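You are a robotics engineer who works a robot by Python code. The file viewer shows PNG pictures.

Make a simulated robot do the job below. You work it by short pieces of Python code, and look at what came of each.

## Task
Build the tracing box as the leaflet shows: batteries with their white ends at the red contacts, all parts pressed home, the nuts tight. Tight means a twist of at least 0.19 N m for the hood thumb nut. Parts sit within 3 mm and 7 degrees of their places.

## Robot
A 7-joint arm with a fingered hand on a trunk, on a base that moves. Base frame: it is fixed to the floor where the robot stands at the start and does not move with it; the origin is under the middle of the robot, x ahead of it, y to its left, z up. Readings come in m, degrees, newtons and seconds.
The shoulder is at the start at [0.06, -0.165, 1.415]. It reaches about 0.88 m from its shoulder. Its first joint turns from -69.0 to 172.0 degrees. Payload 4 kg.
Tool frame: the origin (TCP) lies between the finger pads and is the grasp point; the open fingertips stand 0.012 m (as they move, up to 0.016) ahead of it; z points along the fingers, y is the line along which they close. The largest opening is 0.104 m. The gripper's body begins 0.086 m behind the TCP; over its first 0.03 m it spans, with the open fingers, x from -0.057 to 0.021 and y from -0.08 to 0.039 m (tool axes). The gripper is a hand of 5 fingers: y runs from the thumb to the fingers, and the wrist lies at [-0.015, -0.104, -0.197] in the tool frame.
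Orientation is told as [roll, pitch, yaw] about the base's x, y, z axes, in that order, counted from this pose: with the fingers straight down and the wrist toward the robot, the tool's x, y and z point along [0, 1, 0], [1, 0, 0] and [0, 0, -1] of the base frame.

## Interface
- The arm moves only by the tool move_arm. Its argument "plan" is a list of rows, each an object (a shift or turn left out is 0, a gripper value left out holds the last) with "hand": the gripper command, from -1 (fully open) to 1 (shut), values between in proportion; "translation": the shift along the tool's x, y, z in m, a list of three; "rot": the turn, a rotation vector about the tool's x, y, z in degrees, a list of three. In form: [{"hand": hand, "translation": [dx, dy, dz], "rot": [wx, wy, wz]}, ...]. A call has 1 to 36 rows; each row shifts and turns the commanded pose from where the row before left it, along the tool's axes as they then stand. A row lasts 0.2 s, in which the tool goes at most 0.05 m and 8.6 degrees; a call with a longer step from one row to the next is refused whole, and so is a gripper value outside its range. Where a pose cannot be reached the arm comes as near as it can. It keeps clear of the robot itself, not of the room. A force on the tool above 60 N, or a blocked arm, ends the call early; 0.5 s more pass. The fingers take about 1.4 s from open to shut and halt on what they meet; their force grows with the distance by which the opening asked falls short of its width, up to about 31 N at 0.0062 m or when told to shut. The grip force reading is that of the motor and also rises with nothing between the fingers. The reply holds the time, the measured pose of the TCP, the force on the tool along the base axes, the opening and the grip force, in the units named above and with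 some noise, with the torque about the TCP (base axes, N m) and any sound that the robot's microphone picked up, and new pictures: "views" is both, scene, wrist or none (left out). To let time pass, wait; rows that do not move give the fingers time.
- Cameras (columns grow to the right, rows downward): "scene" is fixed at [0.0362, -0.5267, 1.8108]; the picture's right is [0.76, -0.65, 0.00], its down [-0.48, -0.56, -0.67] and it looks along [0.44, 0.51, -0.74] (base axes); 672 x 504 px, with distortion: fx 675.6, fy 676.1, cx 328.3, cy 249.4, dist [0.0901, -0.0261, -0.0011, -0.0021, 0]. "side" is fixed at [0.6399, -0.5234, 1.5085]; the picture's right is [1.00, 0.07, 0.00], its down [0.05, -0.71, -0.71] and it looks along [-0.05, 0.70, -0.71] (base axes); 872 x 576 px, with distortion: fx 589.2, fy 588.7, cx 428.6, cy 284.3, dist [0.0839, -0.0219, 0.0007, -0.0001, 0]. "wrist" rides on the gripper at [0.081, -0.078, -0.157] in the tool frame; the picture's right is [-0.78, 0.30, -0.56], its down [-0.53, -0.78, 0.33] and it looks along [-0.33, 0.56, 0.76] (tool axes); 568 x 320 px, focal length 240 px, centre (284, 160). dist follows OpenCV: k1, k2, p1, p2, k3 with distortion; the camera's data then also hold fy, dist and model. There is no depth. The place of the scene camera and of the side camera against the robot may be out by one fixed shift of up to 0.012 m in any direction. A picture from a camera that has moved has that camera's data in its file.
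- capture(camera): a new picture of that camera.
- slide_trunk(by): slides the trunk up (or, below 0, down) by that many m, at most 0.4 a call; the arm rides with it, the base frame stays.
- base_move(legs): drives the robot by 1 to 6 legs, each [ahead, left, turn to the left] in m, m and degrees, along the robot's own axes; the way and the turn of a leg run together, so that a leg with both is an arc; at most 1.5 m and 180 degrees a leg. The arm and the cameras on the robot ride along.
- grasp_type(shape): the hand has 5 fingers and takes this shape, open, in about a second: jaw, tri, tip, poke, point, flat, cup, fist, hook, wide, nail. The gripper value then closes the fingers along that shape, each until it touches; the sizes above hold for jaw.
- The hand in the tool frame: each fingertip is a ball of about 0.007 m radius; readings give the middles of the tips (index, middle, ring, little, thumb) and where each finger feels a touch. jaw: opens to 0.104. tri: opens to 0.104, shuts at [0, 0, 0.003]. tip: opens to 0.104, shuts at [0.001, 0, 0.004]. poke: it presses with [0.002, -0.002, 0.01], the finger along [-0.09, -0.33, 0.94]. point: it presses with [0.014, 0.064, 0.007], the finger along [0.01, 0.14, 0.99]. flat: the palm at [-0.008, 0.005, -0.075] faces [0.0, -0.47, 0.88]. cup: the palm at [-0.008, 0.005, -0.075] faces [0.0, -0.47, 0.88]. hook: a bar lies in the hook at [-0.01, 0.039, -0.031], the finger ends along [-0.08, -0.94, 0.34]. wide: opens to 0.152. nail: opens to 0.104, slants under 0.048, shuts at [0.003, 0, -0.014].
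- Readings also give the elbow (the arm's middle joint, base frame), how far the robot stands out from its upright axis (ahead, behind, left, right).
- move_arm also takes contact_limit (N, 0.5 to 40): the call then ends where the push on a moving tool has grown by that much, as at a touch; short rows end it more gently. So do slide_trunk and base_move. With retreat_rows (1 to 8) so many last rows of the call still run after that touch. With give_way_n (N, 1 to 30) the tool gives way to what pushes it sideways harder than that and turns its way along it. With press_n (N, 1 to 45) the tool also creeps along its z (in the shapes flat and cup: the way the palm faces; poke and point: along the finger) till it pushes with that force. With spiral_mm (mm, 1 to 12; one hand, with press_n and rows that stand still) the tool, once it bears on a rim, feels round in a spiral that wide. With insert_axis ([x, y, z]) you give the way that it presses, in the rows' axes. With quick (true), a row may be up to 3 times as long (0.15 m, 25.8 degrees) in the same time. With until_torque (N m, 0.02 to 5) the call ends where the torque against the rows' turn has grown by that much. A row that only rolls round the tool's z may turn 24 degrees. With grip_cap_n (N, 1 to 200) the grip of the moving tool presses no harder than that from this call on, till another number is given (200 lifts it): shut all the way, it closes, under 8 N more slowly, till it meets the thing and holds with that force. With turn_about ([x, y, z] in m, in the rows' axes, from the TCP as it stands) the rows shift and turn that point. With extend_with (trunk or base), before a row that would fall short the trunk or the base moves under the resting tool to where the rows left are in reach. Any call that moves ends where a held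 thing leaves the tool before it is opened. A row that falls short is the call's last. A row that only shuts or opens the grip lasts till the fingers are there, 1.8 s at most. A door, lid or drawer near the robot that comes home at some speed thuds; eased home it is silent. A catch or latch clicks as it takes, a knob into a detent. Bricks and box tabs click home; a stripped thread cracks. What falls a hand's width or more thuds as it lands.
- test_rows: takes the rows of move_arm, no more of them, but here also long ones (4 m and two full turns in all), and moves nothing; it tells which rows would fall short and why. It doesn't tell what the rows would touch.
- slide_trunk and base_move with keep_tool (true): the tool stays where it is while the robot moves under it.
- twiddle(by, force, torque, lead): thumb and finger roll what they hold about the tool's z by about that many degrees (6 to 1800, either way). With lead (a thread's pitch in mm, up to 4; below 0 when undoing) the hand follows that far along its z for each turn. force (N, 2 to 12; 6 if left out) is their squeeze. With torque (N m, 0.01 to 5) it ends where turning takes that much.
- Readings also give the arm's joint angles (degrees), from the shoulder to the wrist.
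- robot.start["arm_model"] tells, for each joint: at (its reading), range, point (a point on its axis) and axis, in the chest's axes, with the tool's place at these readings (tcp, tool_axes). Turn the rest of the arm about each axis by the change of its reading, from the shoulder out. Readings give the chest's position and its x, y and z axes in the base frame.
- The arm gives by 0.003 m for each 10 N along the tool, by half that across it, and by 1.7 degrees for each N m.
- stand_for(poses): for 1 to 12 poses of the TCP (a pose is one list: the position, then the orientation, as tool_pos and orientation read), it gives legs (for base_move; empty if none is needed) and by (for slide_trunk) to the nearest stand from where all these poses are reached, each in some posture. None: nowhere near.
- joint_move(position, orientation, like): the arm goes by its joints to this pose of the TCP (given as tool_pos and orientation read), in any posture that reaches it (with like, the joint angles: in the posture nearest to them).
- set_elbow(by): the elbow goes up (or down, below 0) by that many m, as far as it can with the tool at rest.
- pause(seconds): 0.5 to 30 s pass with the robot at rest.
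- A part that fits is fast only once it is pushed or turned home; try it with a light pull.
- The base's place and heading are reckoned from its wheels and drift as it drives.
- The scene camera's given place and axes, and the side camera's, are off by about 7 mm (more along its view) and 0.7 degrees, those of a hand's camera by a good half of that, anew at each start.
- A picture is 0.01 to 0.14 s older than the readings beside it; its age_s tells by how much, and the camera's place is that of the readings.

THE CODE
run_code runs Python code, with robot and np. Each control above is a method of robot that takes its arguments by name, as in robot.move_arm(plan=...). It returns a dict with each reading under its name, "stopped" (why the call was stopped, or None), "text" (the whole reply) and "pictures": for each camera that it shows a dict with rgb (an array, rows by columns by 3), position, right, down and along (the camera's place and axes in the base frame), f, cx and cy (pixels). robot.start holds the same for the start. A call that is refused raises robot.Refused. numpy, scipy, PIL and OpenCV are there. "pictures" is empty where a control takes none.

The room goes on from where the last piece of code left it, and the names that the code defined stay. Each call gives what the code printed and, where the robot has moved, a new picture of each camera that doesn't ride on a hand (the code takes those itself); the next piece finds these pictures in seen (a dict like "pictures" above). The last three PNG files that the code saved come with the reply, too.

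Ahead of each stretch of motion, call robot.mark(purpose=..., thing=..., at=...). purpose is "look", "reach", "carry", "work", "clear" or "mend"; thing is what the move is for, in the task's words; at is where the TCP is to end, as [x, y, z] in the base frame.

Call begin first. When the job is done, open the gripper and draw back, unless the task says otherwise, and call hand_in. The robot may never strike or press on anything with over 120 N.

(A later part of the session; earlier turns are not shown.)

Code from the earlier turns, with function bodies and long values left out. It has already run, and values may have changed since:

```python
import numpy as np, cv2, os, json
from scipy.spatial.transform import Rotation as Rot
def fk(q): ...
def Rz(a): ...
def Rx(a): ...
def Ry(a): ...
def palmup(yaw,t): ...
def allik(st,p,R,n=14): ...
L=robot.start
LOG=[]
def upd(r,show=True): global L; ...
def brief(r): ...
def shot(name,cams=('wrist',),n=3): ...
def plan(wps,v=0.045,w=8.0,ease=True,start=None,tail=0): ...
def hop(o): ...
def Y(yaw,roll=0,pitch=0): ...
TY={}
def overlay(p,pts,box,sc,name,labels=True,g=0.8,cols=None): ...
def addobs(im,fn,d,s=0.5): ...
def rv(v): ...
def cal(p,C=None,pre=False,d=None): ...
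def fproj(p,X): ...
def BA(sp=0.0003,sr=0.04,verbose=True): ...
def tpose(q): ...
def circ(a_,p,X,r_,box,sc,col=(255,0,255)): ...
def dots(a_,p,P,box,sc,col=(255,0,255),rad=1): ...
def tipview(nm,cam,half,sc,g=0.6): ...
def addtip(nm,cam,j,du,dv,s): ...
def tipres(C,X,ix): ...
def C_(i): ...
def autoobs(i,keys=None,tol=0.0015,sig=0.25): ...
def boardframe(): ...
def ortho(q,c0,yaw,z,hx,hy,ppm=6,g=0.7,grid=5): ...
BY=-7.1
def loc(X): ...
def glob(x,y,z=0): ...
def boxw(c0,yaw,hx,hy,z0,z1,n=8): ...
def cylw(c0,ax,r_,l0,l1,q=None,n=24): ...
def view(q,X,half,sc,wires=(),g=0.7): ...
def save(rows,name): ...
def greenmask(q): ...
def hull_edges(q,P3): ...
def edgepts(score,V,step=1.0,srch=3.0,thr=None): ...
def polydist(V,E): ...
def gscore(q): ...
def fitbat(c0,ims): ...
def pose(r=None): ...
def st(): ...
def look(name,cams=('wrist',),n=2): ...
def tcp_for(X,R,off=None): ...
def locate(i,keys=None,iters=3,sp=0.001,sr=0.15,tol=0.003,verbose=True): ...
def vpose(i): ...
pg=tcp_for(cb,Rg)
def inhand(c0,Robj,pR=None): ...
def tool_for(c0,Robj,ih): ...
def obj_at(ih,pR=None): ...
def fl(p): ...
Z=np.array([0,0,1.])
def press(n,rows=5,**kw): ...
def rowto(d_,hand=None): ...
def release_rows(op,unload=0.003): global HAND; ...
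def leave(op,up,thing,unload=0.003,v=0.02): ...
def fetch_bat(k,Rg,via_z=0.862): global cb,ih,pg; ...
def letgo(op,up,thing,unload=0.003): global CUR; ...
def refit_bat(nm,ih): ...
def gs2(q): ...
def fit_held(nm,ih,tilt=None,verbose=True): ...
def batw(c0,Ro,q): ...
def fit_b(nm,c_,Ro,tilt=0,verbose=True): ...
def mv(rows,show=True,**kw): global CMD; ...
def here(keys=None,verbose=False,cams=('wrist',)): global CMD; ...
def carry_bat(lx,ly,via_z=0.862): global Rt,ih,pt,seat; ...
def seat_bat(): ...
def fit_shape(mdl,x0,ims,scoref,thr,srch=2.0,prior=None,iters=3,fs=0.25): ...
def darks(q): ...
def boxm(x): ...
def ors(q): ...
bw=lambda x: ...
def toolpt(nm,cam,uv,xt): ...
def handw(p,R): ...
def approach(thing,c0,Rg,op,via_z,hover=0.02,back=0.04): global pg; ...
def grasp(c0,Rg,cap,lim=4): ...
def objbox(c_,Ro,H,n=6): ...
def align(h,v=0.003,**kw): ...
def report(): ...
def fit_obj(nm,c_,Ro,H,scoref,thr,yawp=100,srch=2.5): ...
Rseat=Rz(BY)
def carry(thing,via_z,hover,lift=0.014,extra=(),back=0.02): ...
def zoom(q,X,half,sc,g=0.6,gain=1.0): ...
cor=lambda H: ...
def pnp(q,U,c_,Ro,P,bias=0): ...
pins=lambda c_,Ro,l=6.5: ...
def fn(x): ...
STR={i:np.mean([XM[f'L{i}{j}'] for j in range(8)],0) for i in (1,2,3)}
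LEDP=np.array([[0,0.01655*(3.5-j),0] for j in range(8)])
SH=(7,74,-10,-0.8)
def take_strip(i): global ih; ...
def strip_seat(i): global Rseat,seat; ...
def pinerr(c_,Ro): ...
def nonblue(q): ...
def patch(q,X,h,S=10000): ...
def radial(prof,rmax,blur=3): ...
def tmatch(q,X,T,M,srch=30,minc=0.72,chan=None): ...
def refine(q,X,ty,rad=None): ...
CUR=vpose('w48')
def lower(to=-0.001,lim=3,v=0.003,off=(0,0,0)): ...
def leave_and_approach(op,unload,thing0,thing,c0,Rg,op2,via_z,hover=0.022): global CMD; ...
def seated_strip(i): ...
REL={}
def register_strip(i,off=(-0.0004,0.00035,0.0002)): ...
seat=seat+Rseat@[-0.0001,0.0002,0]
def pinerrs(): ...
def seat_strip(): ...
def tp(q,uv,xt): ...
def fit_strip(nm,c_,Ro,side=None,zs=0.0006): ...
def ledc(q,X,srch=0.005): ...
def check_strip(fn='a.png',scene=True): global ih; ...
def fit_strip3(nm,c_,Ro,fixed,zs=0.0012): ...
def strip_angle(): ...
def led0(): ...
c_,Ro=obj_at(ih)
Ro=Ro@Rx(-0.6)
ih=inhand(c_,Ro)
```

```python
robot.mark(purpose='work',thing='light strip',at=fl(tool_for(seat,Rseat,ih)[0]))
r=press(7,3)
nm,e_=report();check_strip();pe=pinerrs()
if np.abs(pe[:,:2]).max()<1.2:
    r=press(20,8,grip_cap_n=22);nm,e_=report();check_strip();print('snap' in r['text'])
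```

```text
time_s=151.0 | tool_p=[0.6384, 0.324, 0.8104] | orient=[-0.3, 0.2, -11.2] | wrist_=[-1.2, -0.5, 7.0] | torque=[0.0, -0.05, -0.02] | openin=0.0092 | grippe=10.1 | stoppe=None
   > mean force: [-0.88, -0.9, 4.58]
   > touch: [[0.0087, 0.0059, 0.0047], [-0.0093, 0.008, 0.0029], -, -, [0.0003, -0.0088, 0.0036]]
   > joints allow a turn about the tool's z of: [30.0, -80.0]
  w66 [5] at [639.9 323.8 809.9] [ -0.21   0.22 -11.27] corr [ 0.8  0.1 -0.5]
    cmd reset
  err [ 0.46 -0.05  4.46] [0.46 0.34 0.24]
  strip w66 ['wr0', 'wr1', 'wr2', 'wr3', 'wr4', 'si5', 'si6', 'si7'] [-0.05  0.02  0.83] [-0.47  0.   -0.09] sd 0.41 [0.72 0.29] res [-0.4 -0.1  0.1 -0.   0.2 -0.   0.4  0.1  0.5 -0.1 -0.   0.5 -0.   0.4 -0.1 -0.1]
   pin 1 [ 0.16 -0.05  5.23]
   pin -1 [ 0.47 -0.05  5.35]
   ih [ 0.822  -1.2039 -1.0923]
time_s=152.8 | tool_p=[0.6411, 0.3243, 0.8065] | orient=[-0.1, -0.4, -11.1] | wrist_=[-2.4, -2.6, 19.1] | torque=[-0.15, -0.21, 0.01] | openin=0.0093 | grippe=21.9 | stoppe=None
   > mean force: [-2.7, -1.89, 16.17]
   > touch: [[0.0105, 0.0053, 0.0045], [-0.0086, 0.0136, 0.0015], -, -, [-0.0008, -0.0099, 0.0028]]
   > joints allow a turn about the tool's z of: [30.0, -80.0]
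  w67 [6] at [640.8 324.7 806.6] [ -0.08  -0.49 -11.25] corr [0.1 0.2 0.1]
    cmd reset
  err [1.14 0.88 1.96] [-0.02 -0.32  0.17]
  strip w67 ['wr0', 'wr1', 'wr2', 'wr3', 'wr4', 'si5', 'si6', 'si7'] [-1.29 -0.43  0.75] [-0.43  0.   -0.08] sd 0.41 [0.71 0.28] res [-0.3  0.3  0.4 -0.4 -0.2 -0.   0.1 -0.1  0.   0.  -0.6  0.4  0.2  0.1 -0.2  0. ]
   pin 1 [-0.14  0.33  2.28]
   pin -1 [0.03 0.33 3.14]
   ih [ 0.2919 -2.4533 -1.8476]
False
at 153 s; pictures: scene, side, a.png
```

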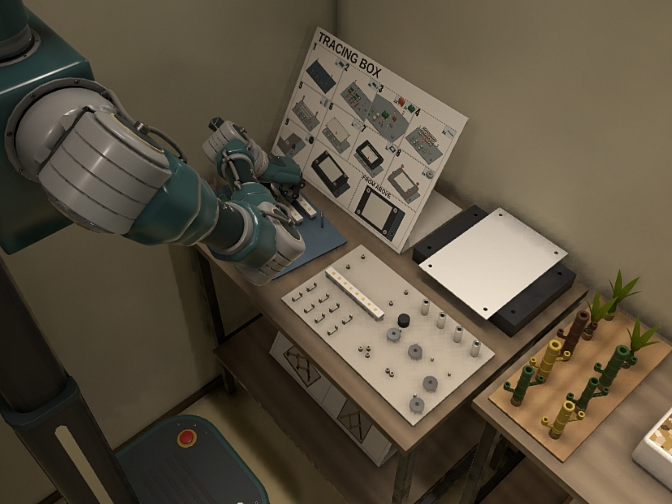

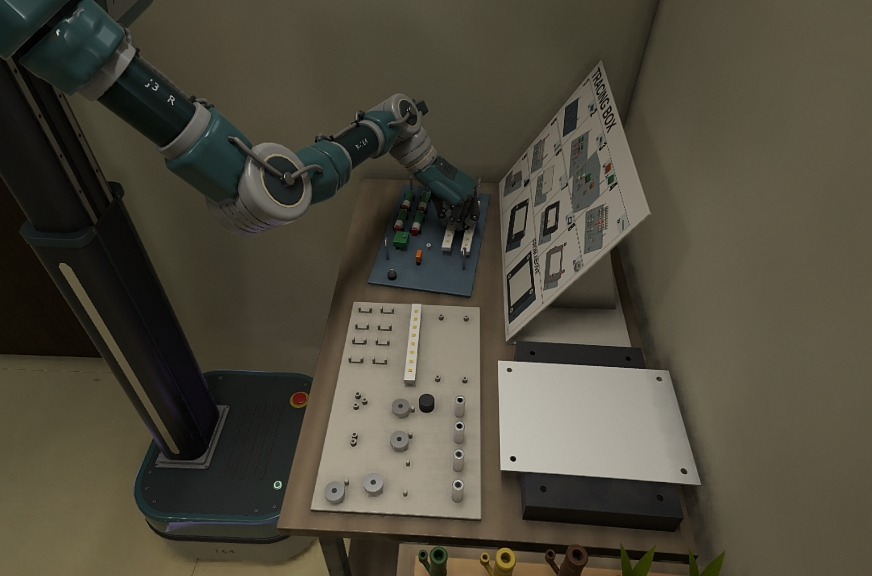

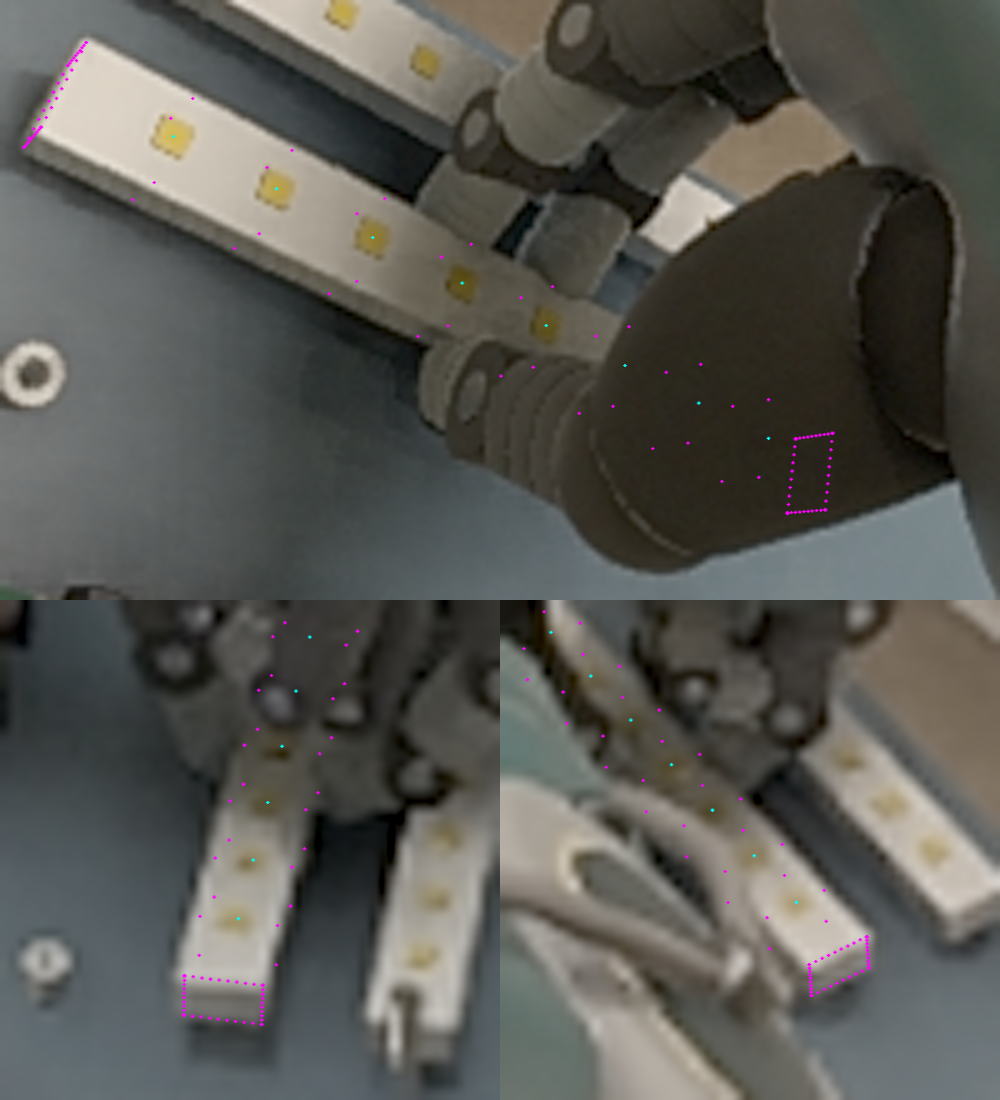

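```python
print(SH, LEDP[:2])
robot.mark(purpose='mend',thing='light strip',at=fl(CUR[0]+Z*0.004))
rows=[rowto(Z*0.0035),rowto(Z*0.003),{'hand':hop(0.018)}];HAND=hop(0.018)
r=mv(rows);nm,p,R=here()
o=shot('tmp',('side','scene'),5)
c_,Ro=fit_strip3(nm,seat+Z*0.004,Rseat,[cal(o['side'])],zs=0.003);print(Rz(BY).T@(c_-seat)*1000,np.degrees(Rot.from_matrix(Ro@Rseat.T).as_rotvec()));print('ih',inhand(c_,Ro)[0]*1000)
w_=[objbox(c_,Ro,SH,10),LEDP@Ro.T+c_];e_=c_+Ro@[0,-0.04,0]
save([[view(C_(nm),c_,(100,60),5,w_,g=0.6)],[view(cal(o['side']),e_,25,10,w_,g=0.6),view(cal(o['scene']),e_,25,10,w_,g=0.6)]],'a.png')
```

```text
(7, 74, -10, -0.8) [[0.     0.0579 0.    ]
 [0.     0.0414 0.    ]]
time_s=154.5 | tool_p=[0.6375, 0.3249, 0.8072] | orient=[-0.7, -0.1, -11.1] | wrist_=[-2.8, 0.4, 6.9] | torque=[-0.14, -0.15, -0.02] | openin=0.0187 | grippe=0.1 | stoppe=None
   > touch: [-, [-0.0089, 0.0225, 0.0018], -, -, -]
   > joints allow a turn about the tool's z of: [40.0, -80.0]
  w68 [6] at [639.1 324.9 806.3] [ -0.6   -0.26 -11.2 ] corr [ 0.5 -0.4 -0.5]
    act-cmd [-1.6  0.3 -6.8] [-0.46  0.32  0.05]
  strip w68 ['wr0', 'wr1', 'wr2', 'wr3', 'wr4', 'si5', 'si6', 'si7'] [-1.33  0.3  -1.35] [-0.75 -0.    0.02] sd 0.43 [0.73 0.29] res [ 0.2 -0.3 -0.1  0.4 -0.3  0.3  0.1  0.   0.2 -0.1 -0.6  0.3  0.5 -0.2  0.1 -0.1]
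[-1.3334  0.3032  2.653 ] [-0.7464  0.0928  0.0214]
ih [ 0.078  -2.005  -2.0988]
at 154 s; pictures: scene, side, a.png
```

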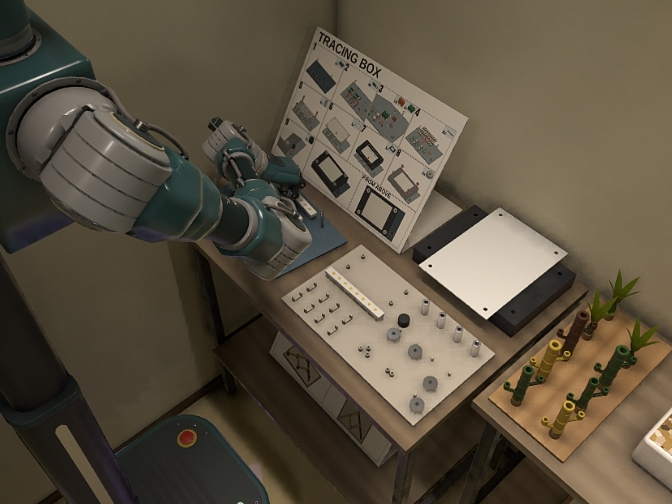

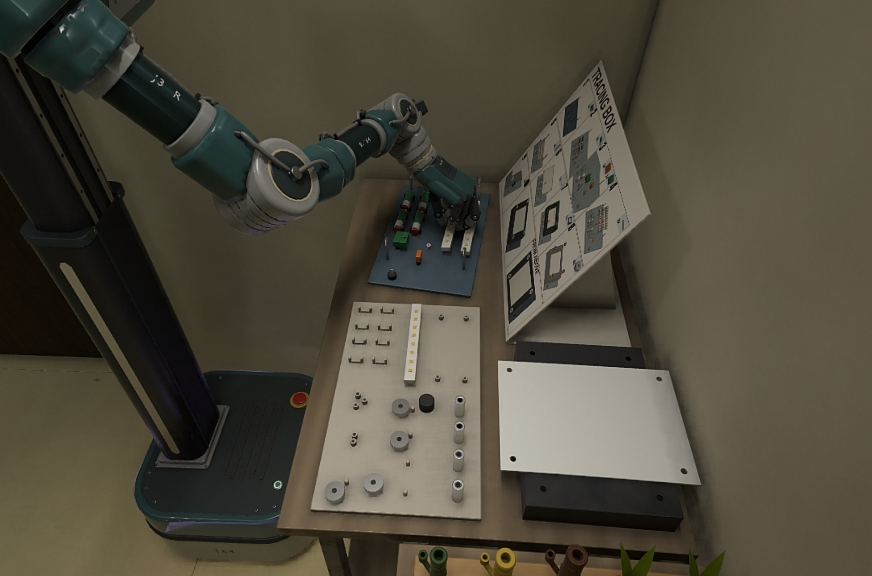

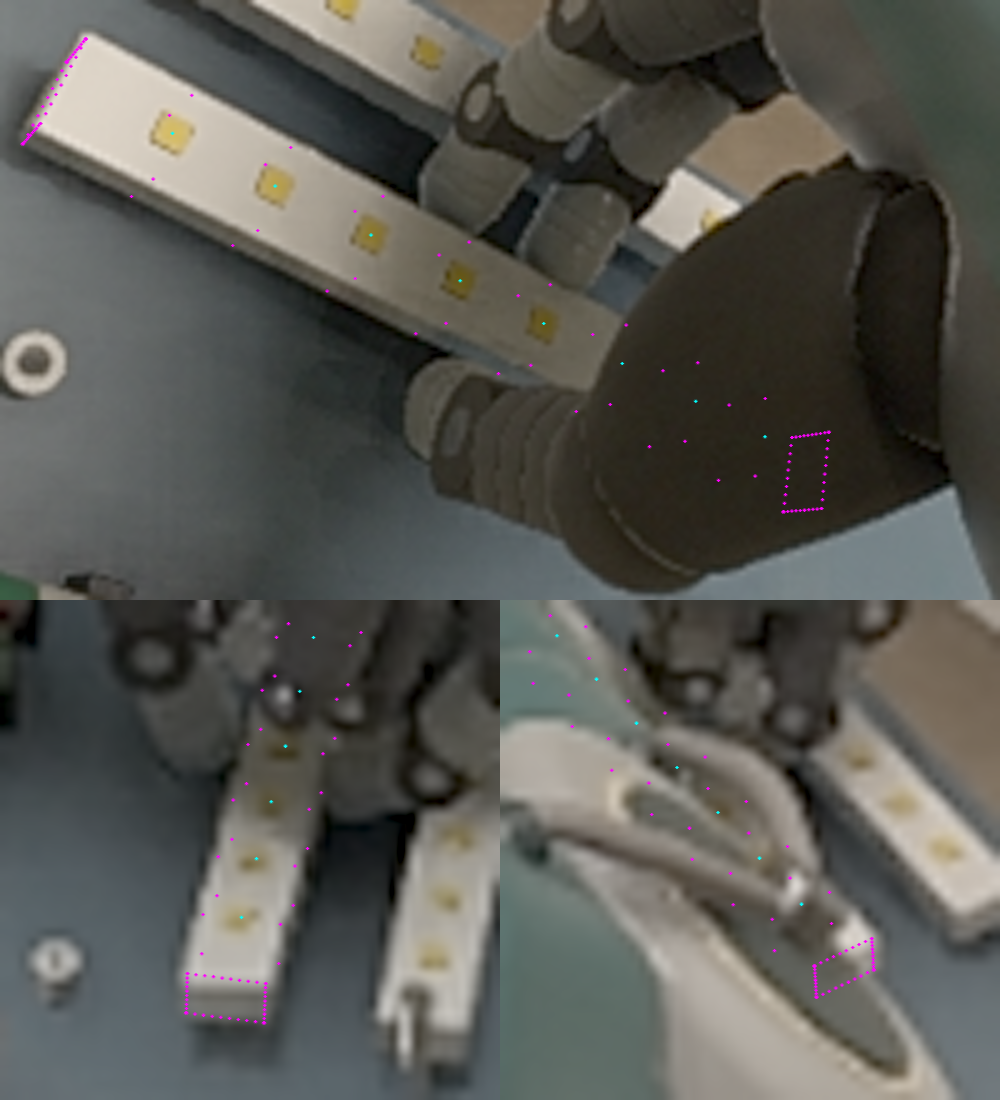

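```python
p,R=CUR
Rp=Y(BY);pt=np.r_[seat[:2]+(Rz(BY)@[-0.0004,0,0])[:2],0.8225]
robot.mark(purpose='work',thing='light strip',at=fl(np.r_[pt[:2],0.8145]))
ps=(p-Z*0.002,R)
rows=plan([(np.r_[p[:2],0.813],R,None,0.01),(pt,Rp,None,0.01)],start=ps,ease=False)+[{'hand':1.0}];HAND=1.0
CMD=None
r=mv(rows,grip_cap_n=20);print(L['fingertips']);nm,p,R=here()
print(Rz(BY).T@(p-seat)*1000)
save([[view(C_(nm),seat,(100,60),5,[LEDP@Rseat.T+seat],g=0.6)]],'a.png')
```

```text
time_s=156.6 | tool_p=[0.638, 0.3235, 0.8235] | orient=[0.0, 0.2, -7.1] | wrist_=[0.0, -0.4, -0.4] | torque=[-0.02, 0.01, 0.06] | openin=0.0 | grippe=20.3 | stoppe=None
   > joints allow a turn about the tool's z of: [40.0, -70.0]
[[0.0076, 0.0035, 0.0041], [-0.0081, 0.0031, 0.003], [-0.0248, -0.0068, -0.0583], [-0.0361, -0.0081, -0.0638], [0.0006, -0.0025, 0.0013]]
  w69 [6] at [638.4 323.9 821.8] [ 0.02  0.25 -7.08] corr [ 0.3 -0.5 -1.3]
    cmd reset
[ 0.0369 -1.0363 16.1242]
at 157 s; pictures: scene, side, a.png
```

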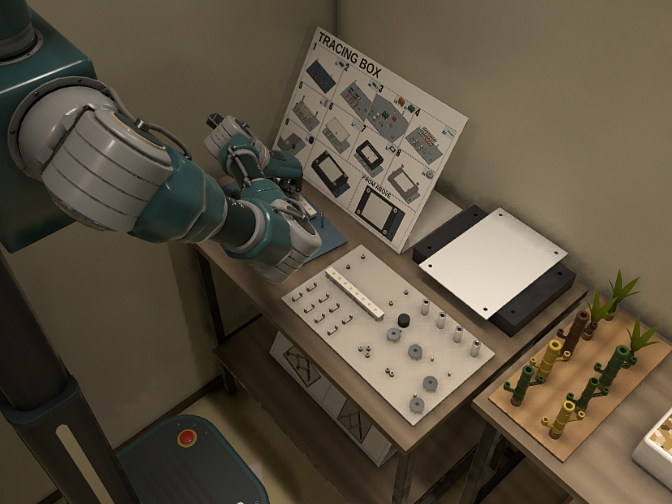

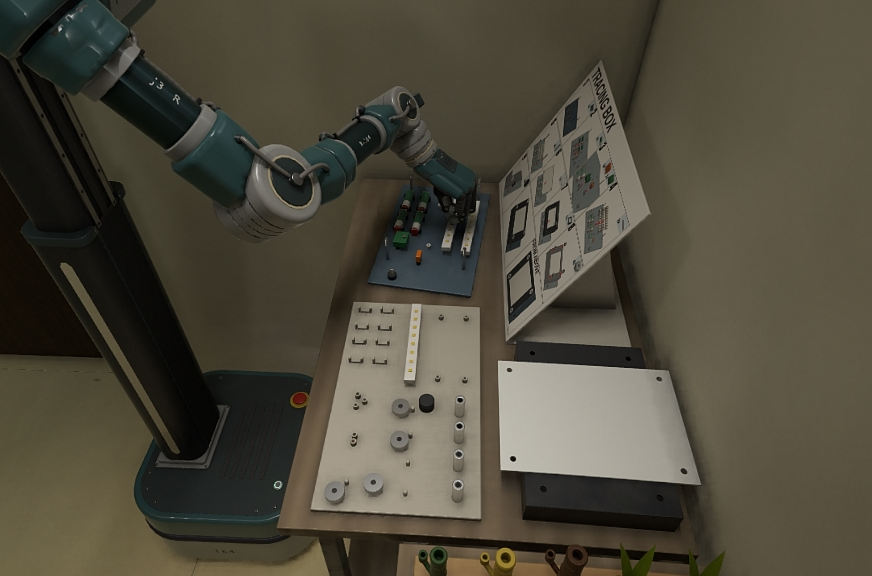

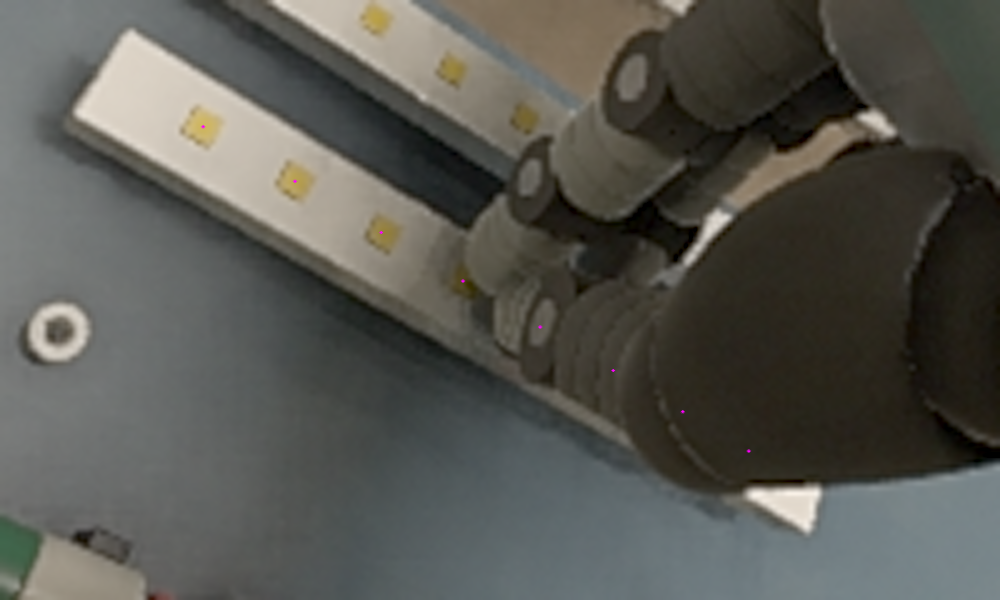

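```python
p,R=CUR
d=Rz(BY)@[-0.0015,0.0008,-0.002]
r=mv([rowto(d)]+[{'hand':1.0} for i in range(8)],press_n=22,insert_axis=fl(R.T@[0,0,-1.]))
nm,p,R=here();print(Rz(BY).T@(p-seat)*1000, 'snap' in r['text'])
o=shot('tmp',('side','scene'),5)
c_,Ro=fit_strip3(nm,seat+Z*0.001,Rseat,[cal(o['side'])],zs=0.003);print(Rz(BY).T@(c_-seat)*1000,np.degrees(Rot.from_matrix(Ro@Rseat.T).as_rotvec()))
w_=[objbox(c_,Ro,SH,10),LEDP@Ro.T+c_];e_=c_+Ro@[0,-0.04,0]
save([[view(C_(nm),c_,(100,60),5,w_,g=0.6)],[view(cal(o['side']),e_,25,10,w_,g=0.6),view(cal(o['scene']),e_,25,10,w_,g=0.6)]],'a.png')
```

```text
time_s=158.5 | tool_p=[0.6403, 0.3244, 0.8172] | orient=[0.5, -0.4, -7.2] | wrist_=[0.6, -6.0, 23.3] | torque=[0.08, -0.09, -0.05] | openin=0.0 | grippe=20.2 | stoppe=None
   > mean force: [0.53, -4.31, 19.78]
   > touch: [[0.0056, 0.0039, 0.0067], -, -, -, -]
   > joints allow a turn about the tool's z of: [40.0, -70.0]
  w70 [6] at [640.  324.7 816.5] [ 0.51 -0.4  -7.25] corr [-0.4 -0.4 -1.1]
    cmd reset
[ 1.5127 -0.0526 10.8045] False
  strip w70 ['wr0', 'wr1', 'wr2', 'wr3', 'si5', 'si6', 'si7'] [1.62 0.12 0.16] [-0.32  0.   -0.  ] sd 0.46 [0.72 0.31] res [-0.5 -0.3  0.4  0.4 -0.2  0.2  2.1 -1.3 -0.5  0.6  0.3  0.2 -0.3 -0.1]
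[1.623  0.1179 1.1619] [-0.3127  0.0389 -0.0032]
at 159 s; pictures: scene, side, a.png
```

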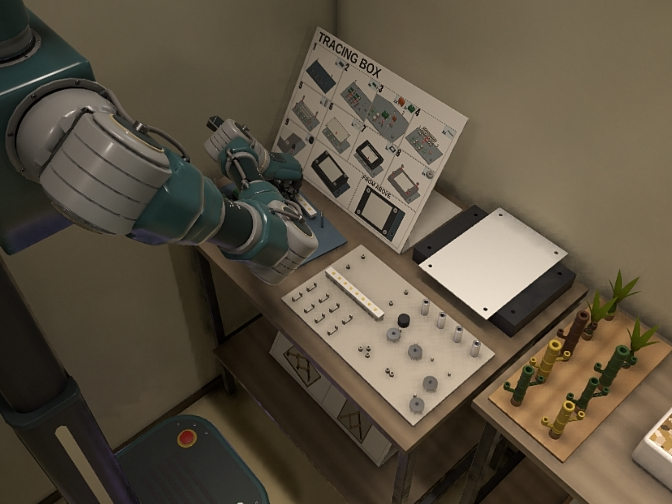

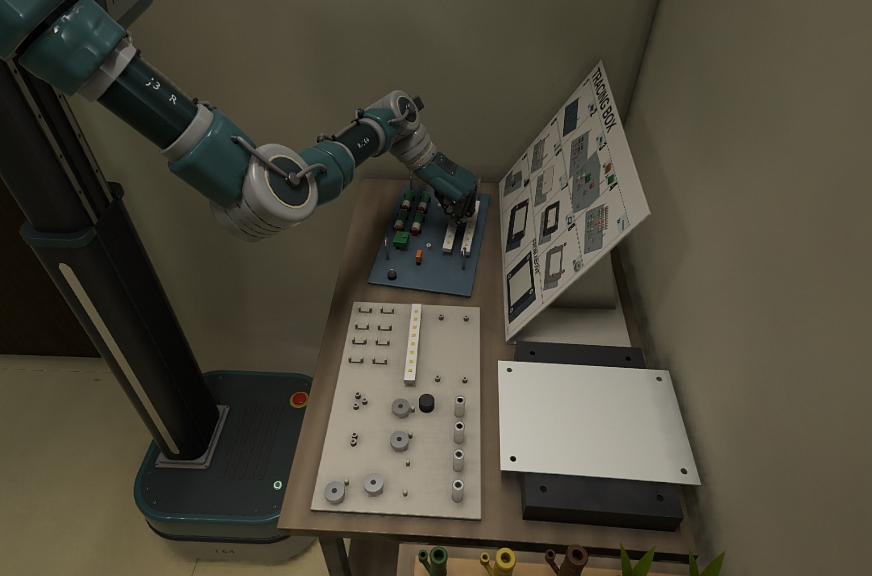

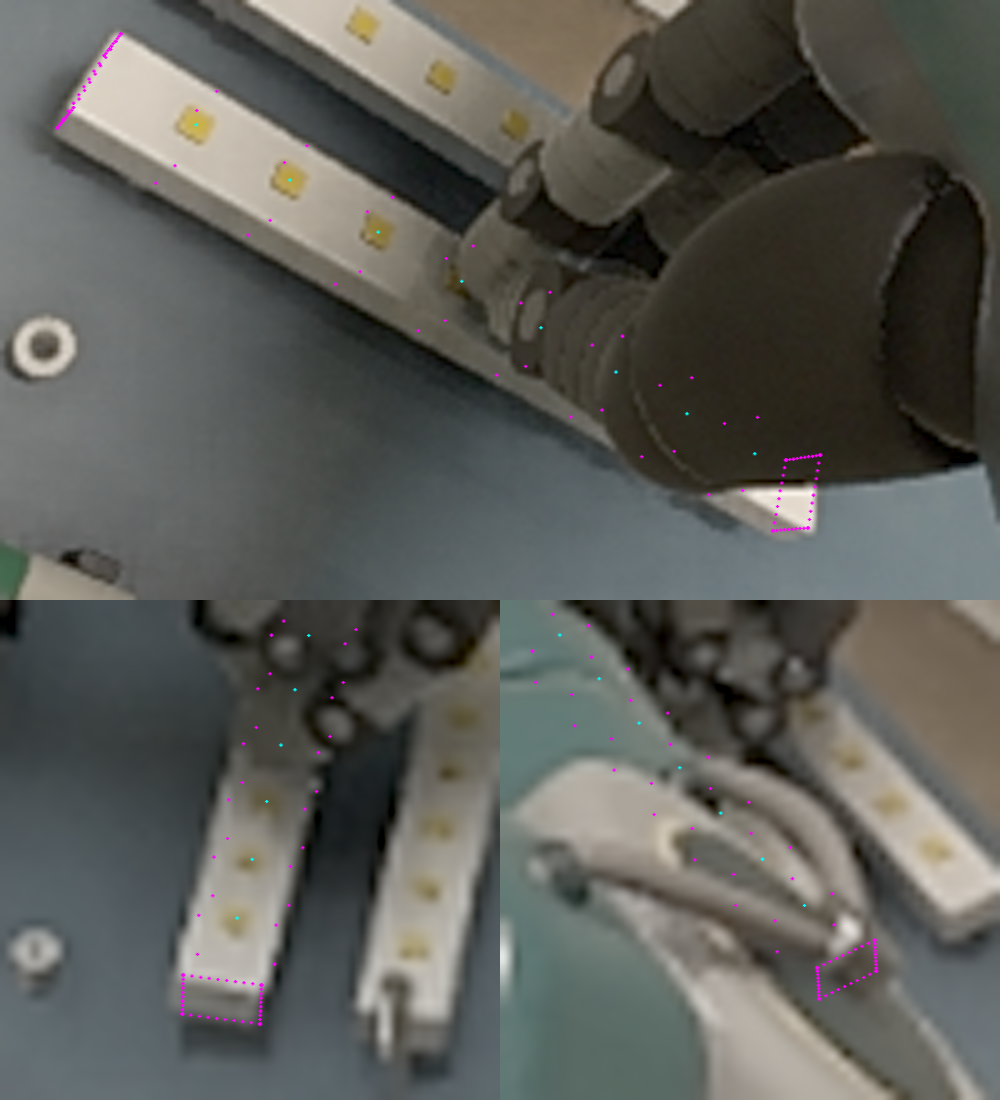

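```python
p,R=CUR
d=Rz(BY)@[-0.001,-0.0003,0]
r=mv([rowto(d),rowto(d),rowto(d)]+[{'hand':1.0} for i in range(4)],press_n=24,insert_axis=fl(R.T@[0,0,-1.]))
def strip_now(zs=0.003,h=0.001):
    nm,p,R=here();print(Rz(BY).T@(p-seat)*1000)
    o=shot('tmp',('side','scene'),5)
    c_,Ro=fit_strip3(nm,seat+Z*h,Rseat,[cal(o['side'])],zs=zs);print(Rz(BY).T@(c_-seat)*1000,np.degrees(Rot.from_matrix(Ro@Rseat.T).as_rotvec()))
    w_=[objbox(c_,Ro,SH,10),LEDP@Ro.T+c_];e_=c_+Ro@[0,-0.04,0]
    save([[view(C_(nm),c_,(100,60),5,w_,g=0.6)],[view(cal(o['side']),e_,25,10,w_,g=0.6),view(cal(o['scene']),e_,25,10,w_,g=0.6)]],'a.png');return nm
strip_now();print('snap' in r['text'])
```

```text
time_s=160.1 | tool_p=[0.6388, 0.3244, 0.8156] | orient=[0.6, -0.9, -7.2] | wrist_=[4.5, -4.9, 23.9] | torque=[0.15, -0.19, -0.06] | openin=0.0 | grippe=20.6 | stoppe=None
   > mean force: [4.34, -4.52, 23.44]
   > touch: [[0.0066, 0.0044, 0.0079], -, -, -, -]
   > joints allow a turn about the tool's z of: [40.0, -70.0]
   > heard: snap
  w71 [6] at [639.6 324.7 815.6] [ 0.61 -0.9  -7.25] corr [ 0.4 -0.2 -0.4]
    cmd reset
[ 1.1525 -0.1492  9.865 ]
  strip w71 ['wr0', 'wr1', 'wr2', 'wr3', 'si5', 'si6', 'si7'] [ 1.79 -0.06 -1.23] [-0.82  0.   -0.32] sd 0.45 [0.7  0.31] res [ 0.1 -0.1 -0.1 -0.  -0.7  0.5  2.4 -0.8 -1.   0.4 -0.4 -0.2  0.5  0.1]
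[ 1.7915 -0.0616 -0.2342] [-0.8136  0.1011 -0.3249]
True
at 160 s; pictures: scene, side, a.png
```

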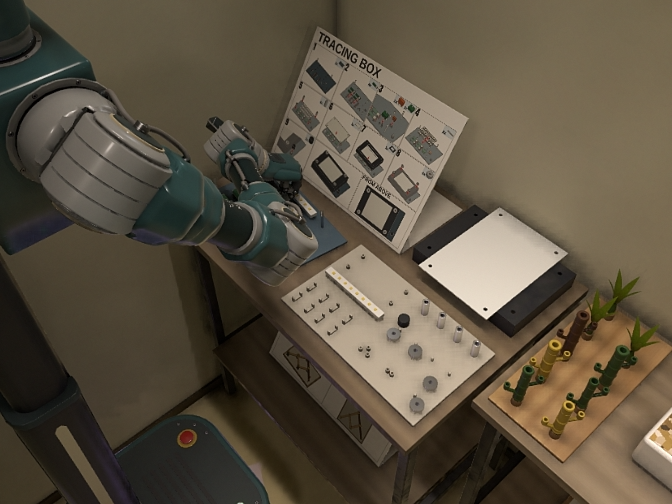

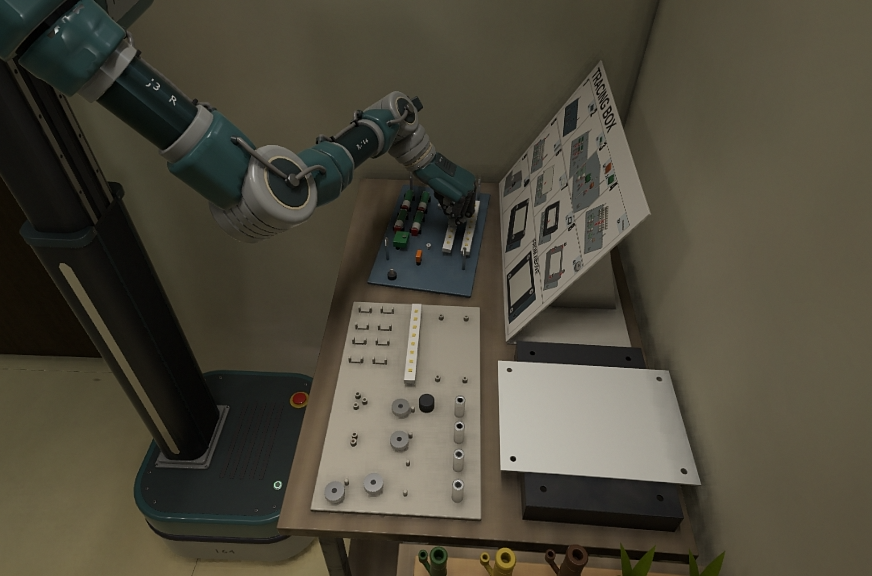

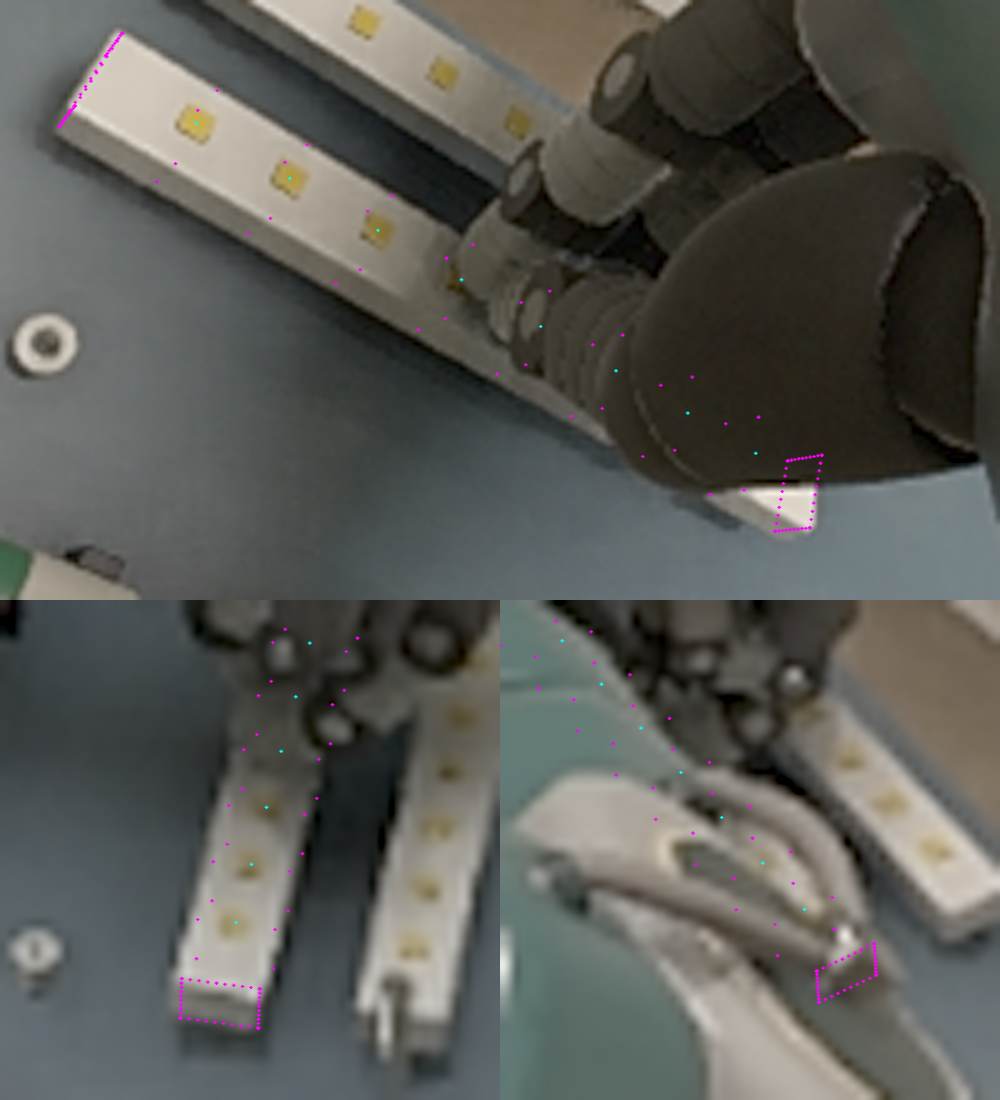

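```python
p,R=CUR
robot.mark(purpose='clear',thing='light strip',at=fl(p+Z*0.025))
CMD=None
HAND=1.0
rows=plan([(p+Z*0.003,R,None,0.01),(p+Z*0.026+np.array([-0.004,-0.004,0]),Y(-5),hop(0.026),0.014)],start=(p-Z*0.007,R),ease=False)
HAND=hop(0.026)
r=mv(rows);nm,p,R=here();REL[2]=nm
seated_strip(2);seated_strip(3)
o=shot('tmp',('side','scene'),6)
w_=[objbox(seat,Rseat,SH,10),LEDP@Rseat.T+seat];e_=seat+Rseat@[0.01,-0.06,0]
save([[view(C_(nm),seat,(100,60),5,w_,g=0.6)],[view(cal(o['side']),e_,25,10,w_,g=0.6),view(cal(o['side']),e_,25,10,[],g=0.6)]],'a.png')
```

```text
time_s=161.2 | tool_p=[0.6292, 0.3197, 0.8366] | orient=[-0.3, 1.6, -4.7] | wrist_=[-0.1, -0.1, -0.2] | torque=[0.02, 0.01, -0.02] | openin=0.0211 | grippe=0.0 | stoppe=None
   > joints allow a turn about the tool's z of: [50.0, -80.0]
  w72 [8] at [629.9 320.1 836.7] [-0.29  1.49 -4.83] corr [ 0.1  0.4 -0.4]
    cmd reset
seated 2 6(2):[-0.2  0.3  0.4]
seated 3 1(2):[ 0.1  0.4 -0.3] 2(2):[-0.6  0.3  0.1] 5(3):[ 0.2  0.8 -0.1] 6(2):[-0.6 -0.3  0.5] 7(2):[-0.6 -0.2  0.5]
at 161 s; pictures: scene, side, a.png
```

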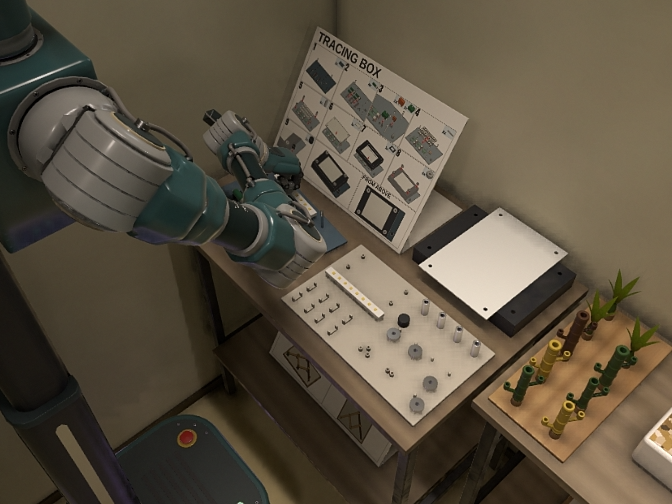

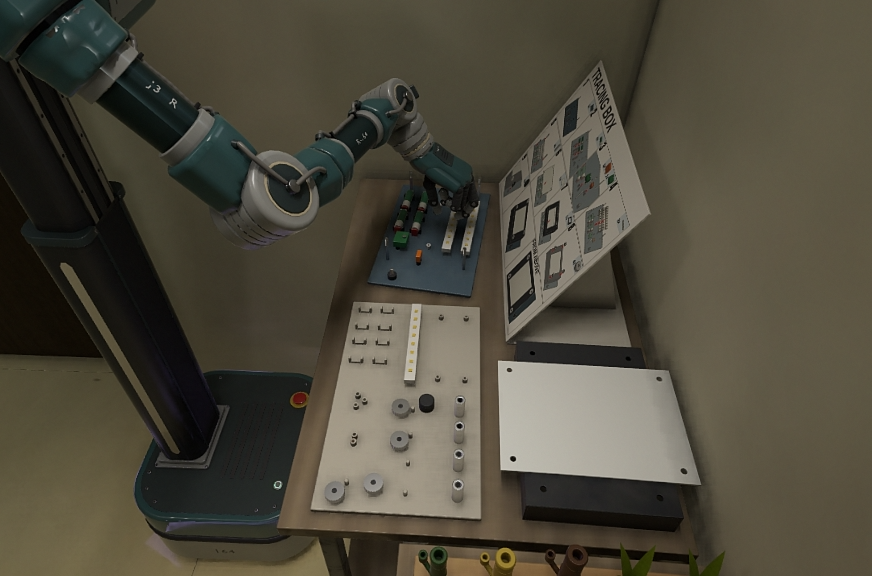

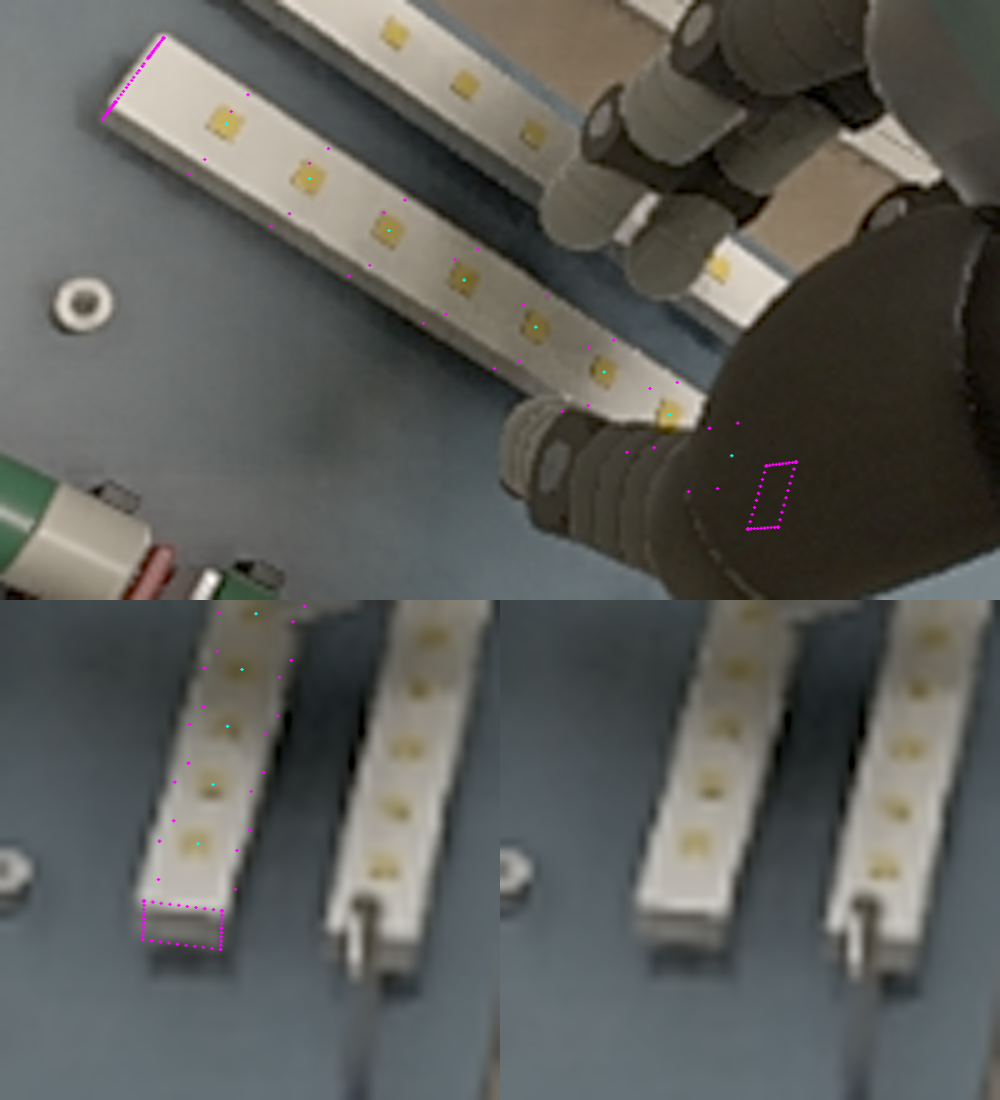

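```python
register_strip(2)
cs_=STR[1]-Z*0.0032
nm,p,R=approach('light strip',cs_,Y(0.2),0.026,0.868)
print((p-pg)*1000)
c_,Ro=fit_strip(nm,STR[1],Rz(0.2));print((c_-STR[1])*1000)
save([[view(C_(nm),STR[1],(100,70),5,[objbox(STR[1],Rz(0.2),SH,10)])]],'a.png')
```

```text
time_s=163.7 | tool_p=[0.5899, 0.0396, 0.8265] | orient=[-0.2, -0.3, 0.1] | wrist_=[0.4, -0.5, -0.4] | torque=[0.03, -0.01, -0.02] | openin=0.0265 | grippe=0.1 | stoppe=None
   > joints allow a turn about the tool's z of: [120.0, -60.0]
  w73 [12] at [590.7  39.5 825.9] [-0.08 -0.44  0.11] corr [-0.  -0.6 -1. ]
    act-cmd [ 2.  -0.9 -0.4] [-0.08 -0.44 -0.09]
[ 1.9873 -0.859  19.6345]
  strip w73 ['w0', 'w1', 'w2', 'w3'] [ 0.2   0.17 -0.39] [1.56 0.   0.69] sd [1.08 0.5 ] rms 0.46
[ 0.2036  0.1713 -0.3936]
at 164 s; pictures: scene, side, a.png
```

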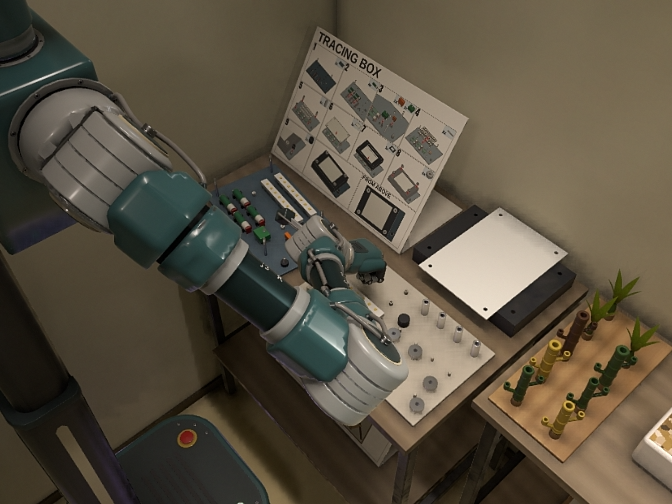

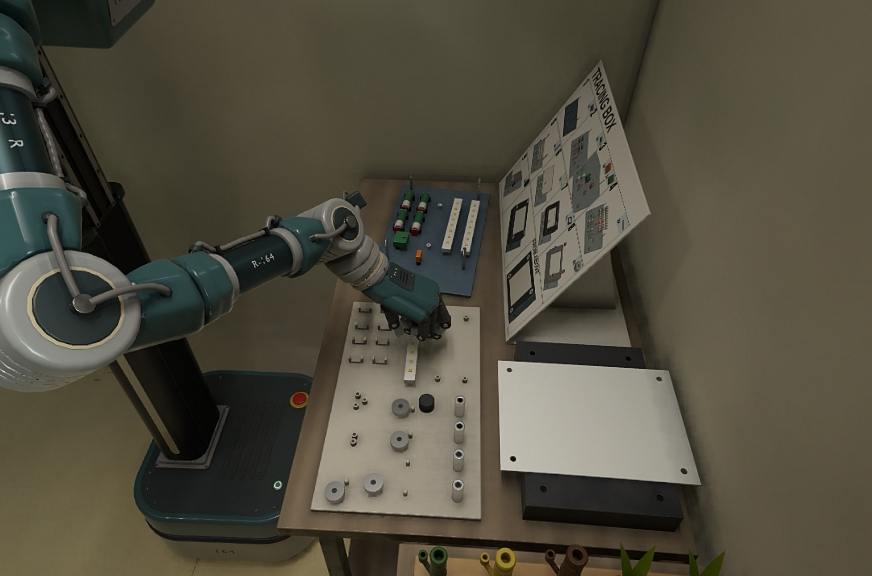

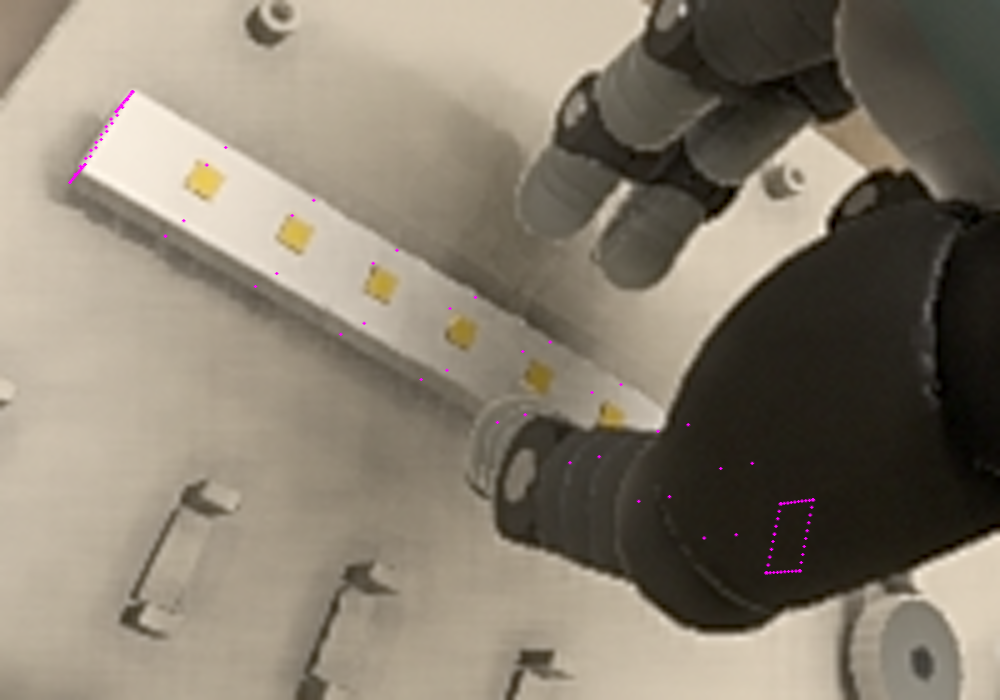

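```python
out=grasp(cs_,Y(0.2),10);print(L['fingertips'])
assert out is not None
nm,p,R=out
for j in range(8): TY.pop(f'L1{j}',None)
o=shot('tmp',('side',),5)
c_,Ro=fit_strip3(nm,STR[1],Rz(0.2),[cal(o['side'])]);ih=inhand(c_,Ro);print('ih',ih[0]*1000)
save([[view(C_(nm),cs_,(100,70),5,[objbox(c_,Ro,SH,10)])]],'b.png')
strip_seat(1);seat=seat+Rz(BY)@[-0.0001,0.0002,0]
if abs(ih[0][1])<0.003 and 0.007<L['opening']<0.016:
    carry('light strip',0.868,0.014,back=0.01);print(led0());check_strip()
```

```text
time_s=165.2 | tool_p=[0.5888, 0.0427, 0.8061] | orient=[0.2, 0.1, 0.1] | wrist_=[-0.5, 0.4, 0.5] | torque=[0.01, 0.0, 0.0] | openin=0.0265 | grippe=0.1 | stoppe=None
   > joints allow a turn about the tool's z of: [130.0, -70.0]
time_s=166.3 | tool_p=[0.5888, 0.0427, 0.806] | orient=[0.2, 0.1, 0.1] | wrist_=[0.4, -0.6, 0.5] | torque=[0.02, -0.03, 0.01] | openin=0.0135 | grippe=10.0 | stoppe=None
   > mean force: [0.31, 0.36, 0.2]
   > touch: [[0.0099, 0.0083, 0.0036], [-0.0091, 0.0086, 0.0045], -, -, [0.0, -0.0086, 0.0033]]
   > joints allow a turn about the tool's z of: [130.0, -70.0]
  w74 [10] at [588.7  41.7 805.8] [0.26 0.01 0.13] corr [-0.3 -0.8 -0.8]
    act-cmd [ 2.1  0.5 -0.9] [ 0.18 -0.43 -0.16]
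[[0.009, 0.0133, 0.0042], [-0.0088, 0.0142, 0.004], [-0.025, -0.0073, -0.0562], [-0.0355, -0.0076, -0.0631], [0.0, -0.0132, 0.0032]]
  strip w74 ['wr0', 'wr1', 'wr2', 'wr3', 'wr4', 'si5', 'si6', 'si7'] [-0.24  0.03  0.22] [-0.25  0.   -0.27] sd 0.37 [0.71 0.29] res [-0.8 -0.5  0.5  0.2  0.5  0.5  0.2  0.3  0.5  0.2  0.6  0.5  0.7  0.6 -0.6 -0.3]
ih [-1.3556 -0.2403 -0.6586]
[ 47.825  -27.29    17.4394] -7.057006676768837
time_s=169.6 | tool_p=[0.6031, 0.3296, 0.8179] | orient=[0.4, 0.4, -6.6] | wrist_=[0.3, 0.3, -0.4] | torque=[0.0, 0.02, 0.0] | openin=0.0128 | grippe=9.1 | stoppe=None
   > touch: [[0.0097, 0.0083, 0.0037], [-0.01, 0.0084, 0.0031], -, -, [-0.0001, -0.0073, 0.0041]]
   > joints allow a turn about the tool's z of: [40.0, -80.0]
  w75 [9] at [603.1 329.8 817.6] [ 0.37  0.36 -6.55] corr [-0.6 -0.5  0. ]
    act-cmd [ 0.8 -0.3 -1.4] [ 0.08 -0.07  0.15]
  err [-1.92 -0.94 12.51] [-0.1   0.36  0.31]
[221.43 167.07]
  strip w75 ['wr0', 'wr1', 'wr2', 'wr3', 'wr4', 'si5', 'si6', 'si7'] [0.09 0.06 0.24] [-0.19 -0.    0.37] sd 0.42 [0.67 0.3 ] res [-0.8  0.1  0.4 -0.2  0.6 -0.6  0.7 -0.   0.5 -0.3 -1.1  0.7 -0.2  0.5 -0.2  0.1]
   pin 1 [-2.65 -0.98 12.41]
   pin -1 [-1.21 -0.97 13.1 ]
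   ih [-1.2963 -0.1533 -0.8998]
at 170 s; pictures: scene, side, b.png, a.png
```

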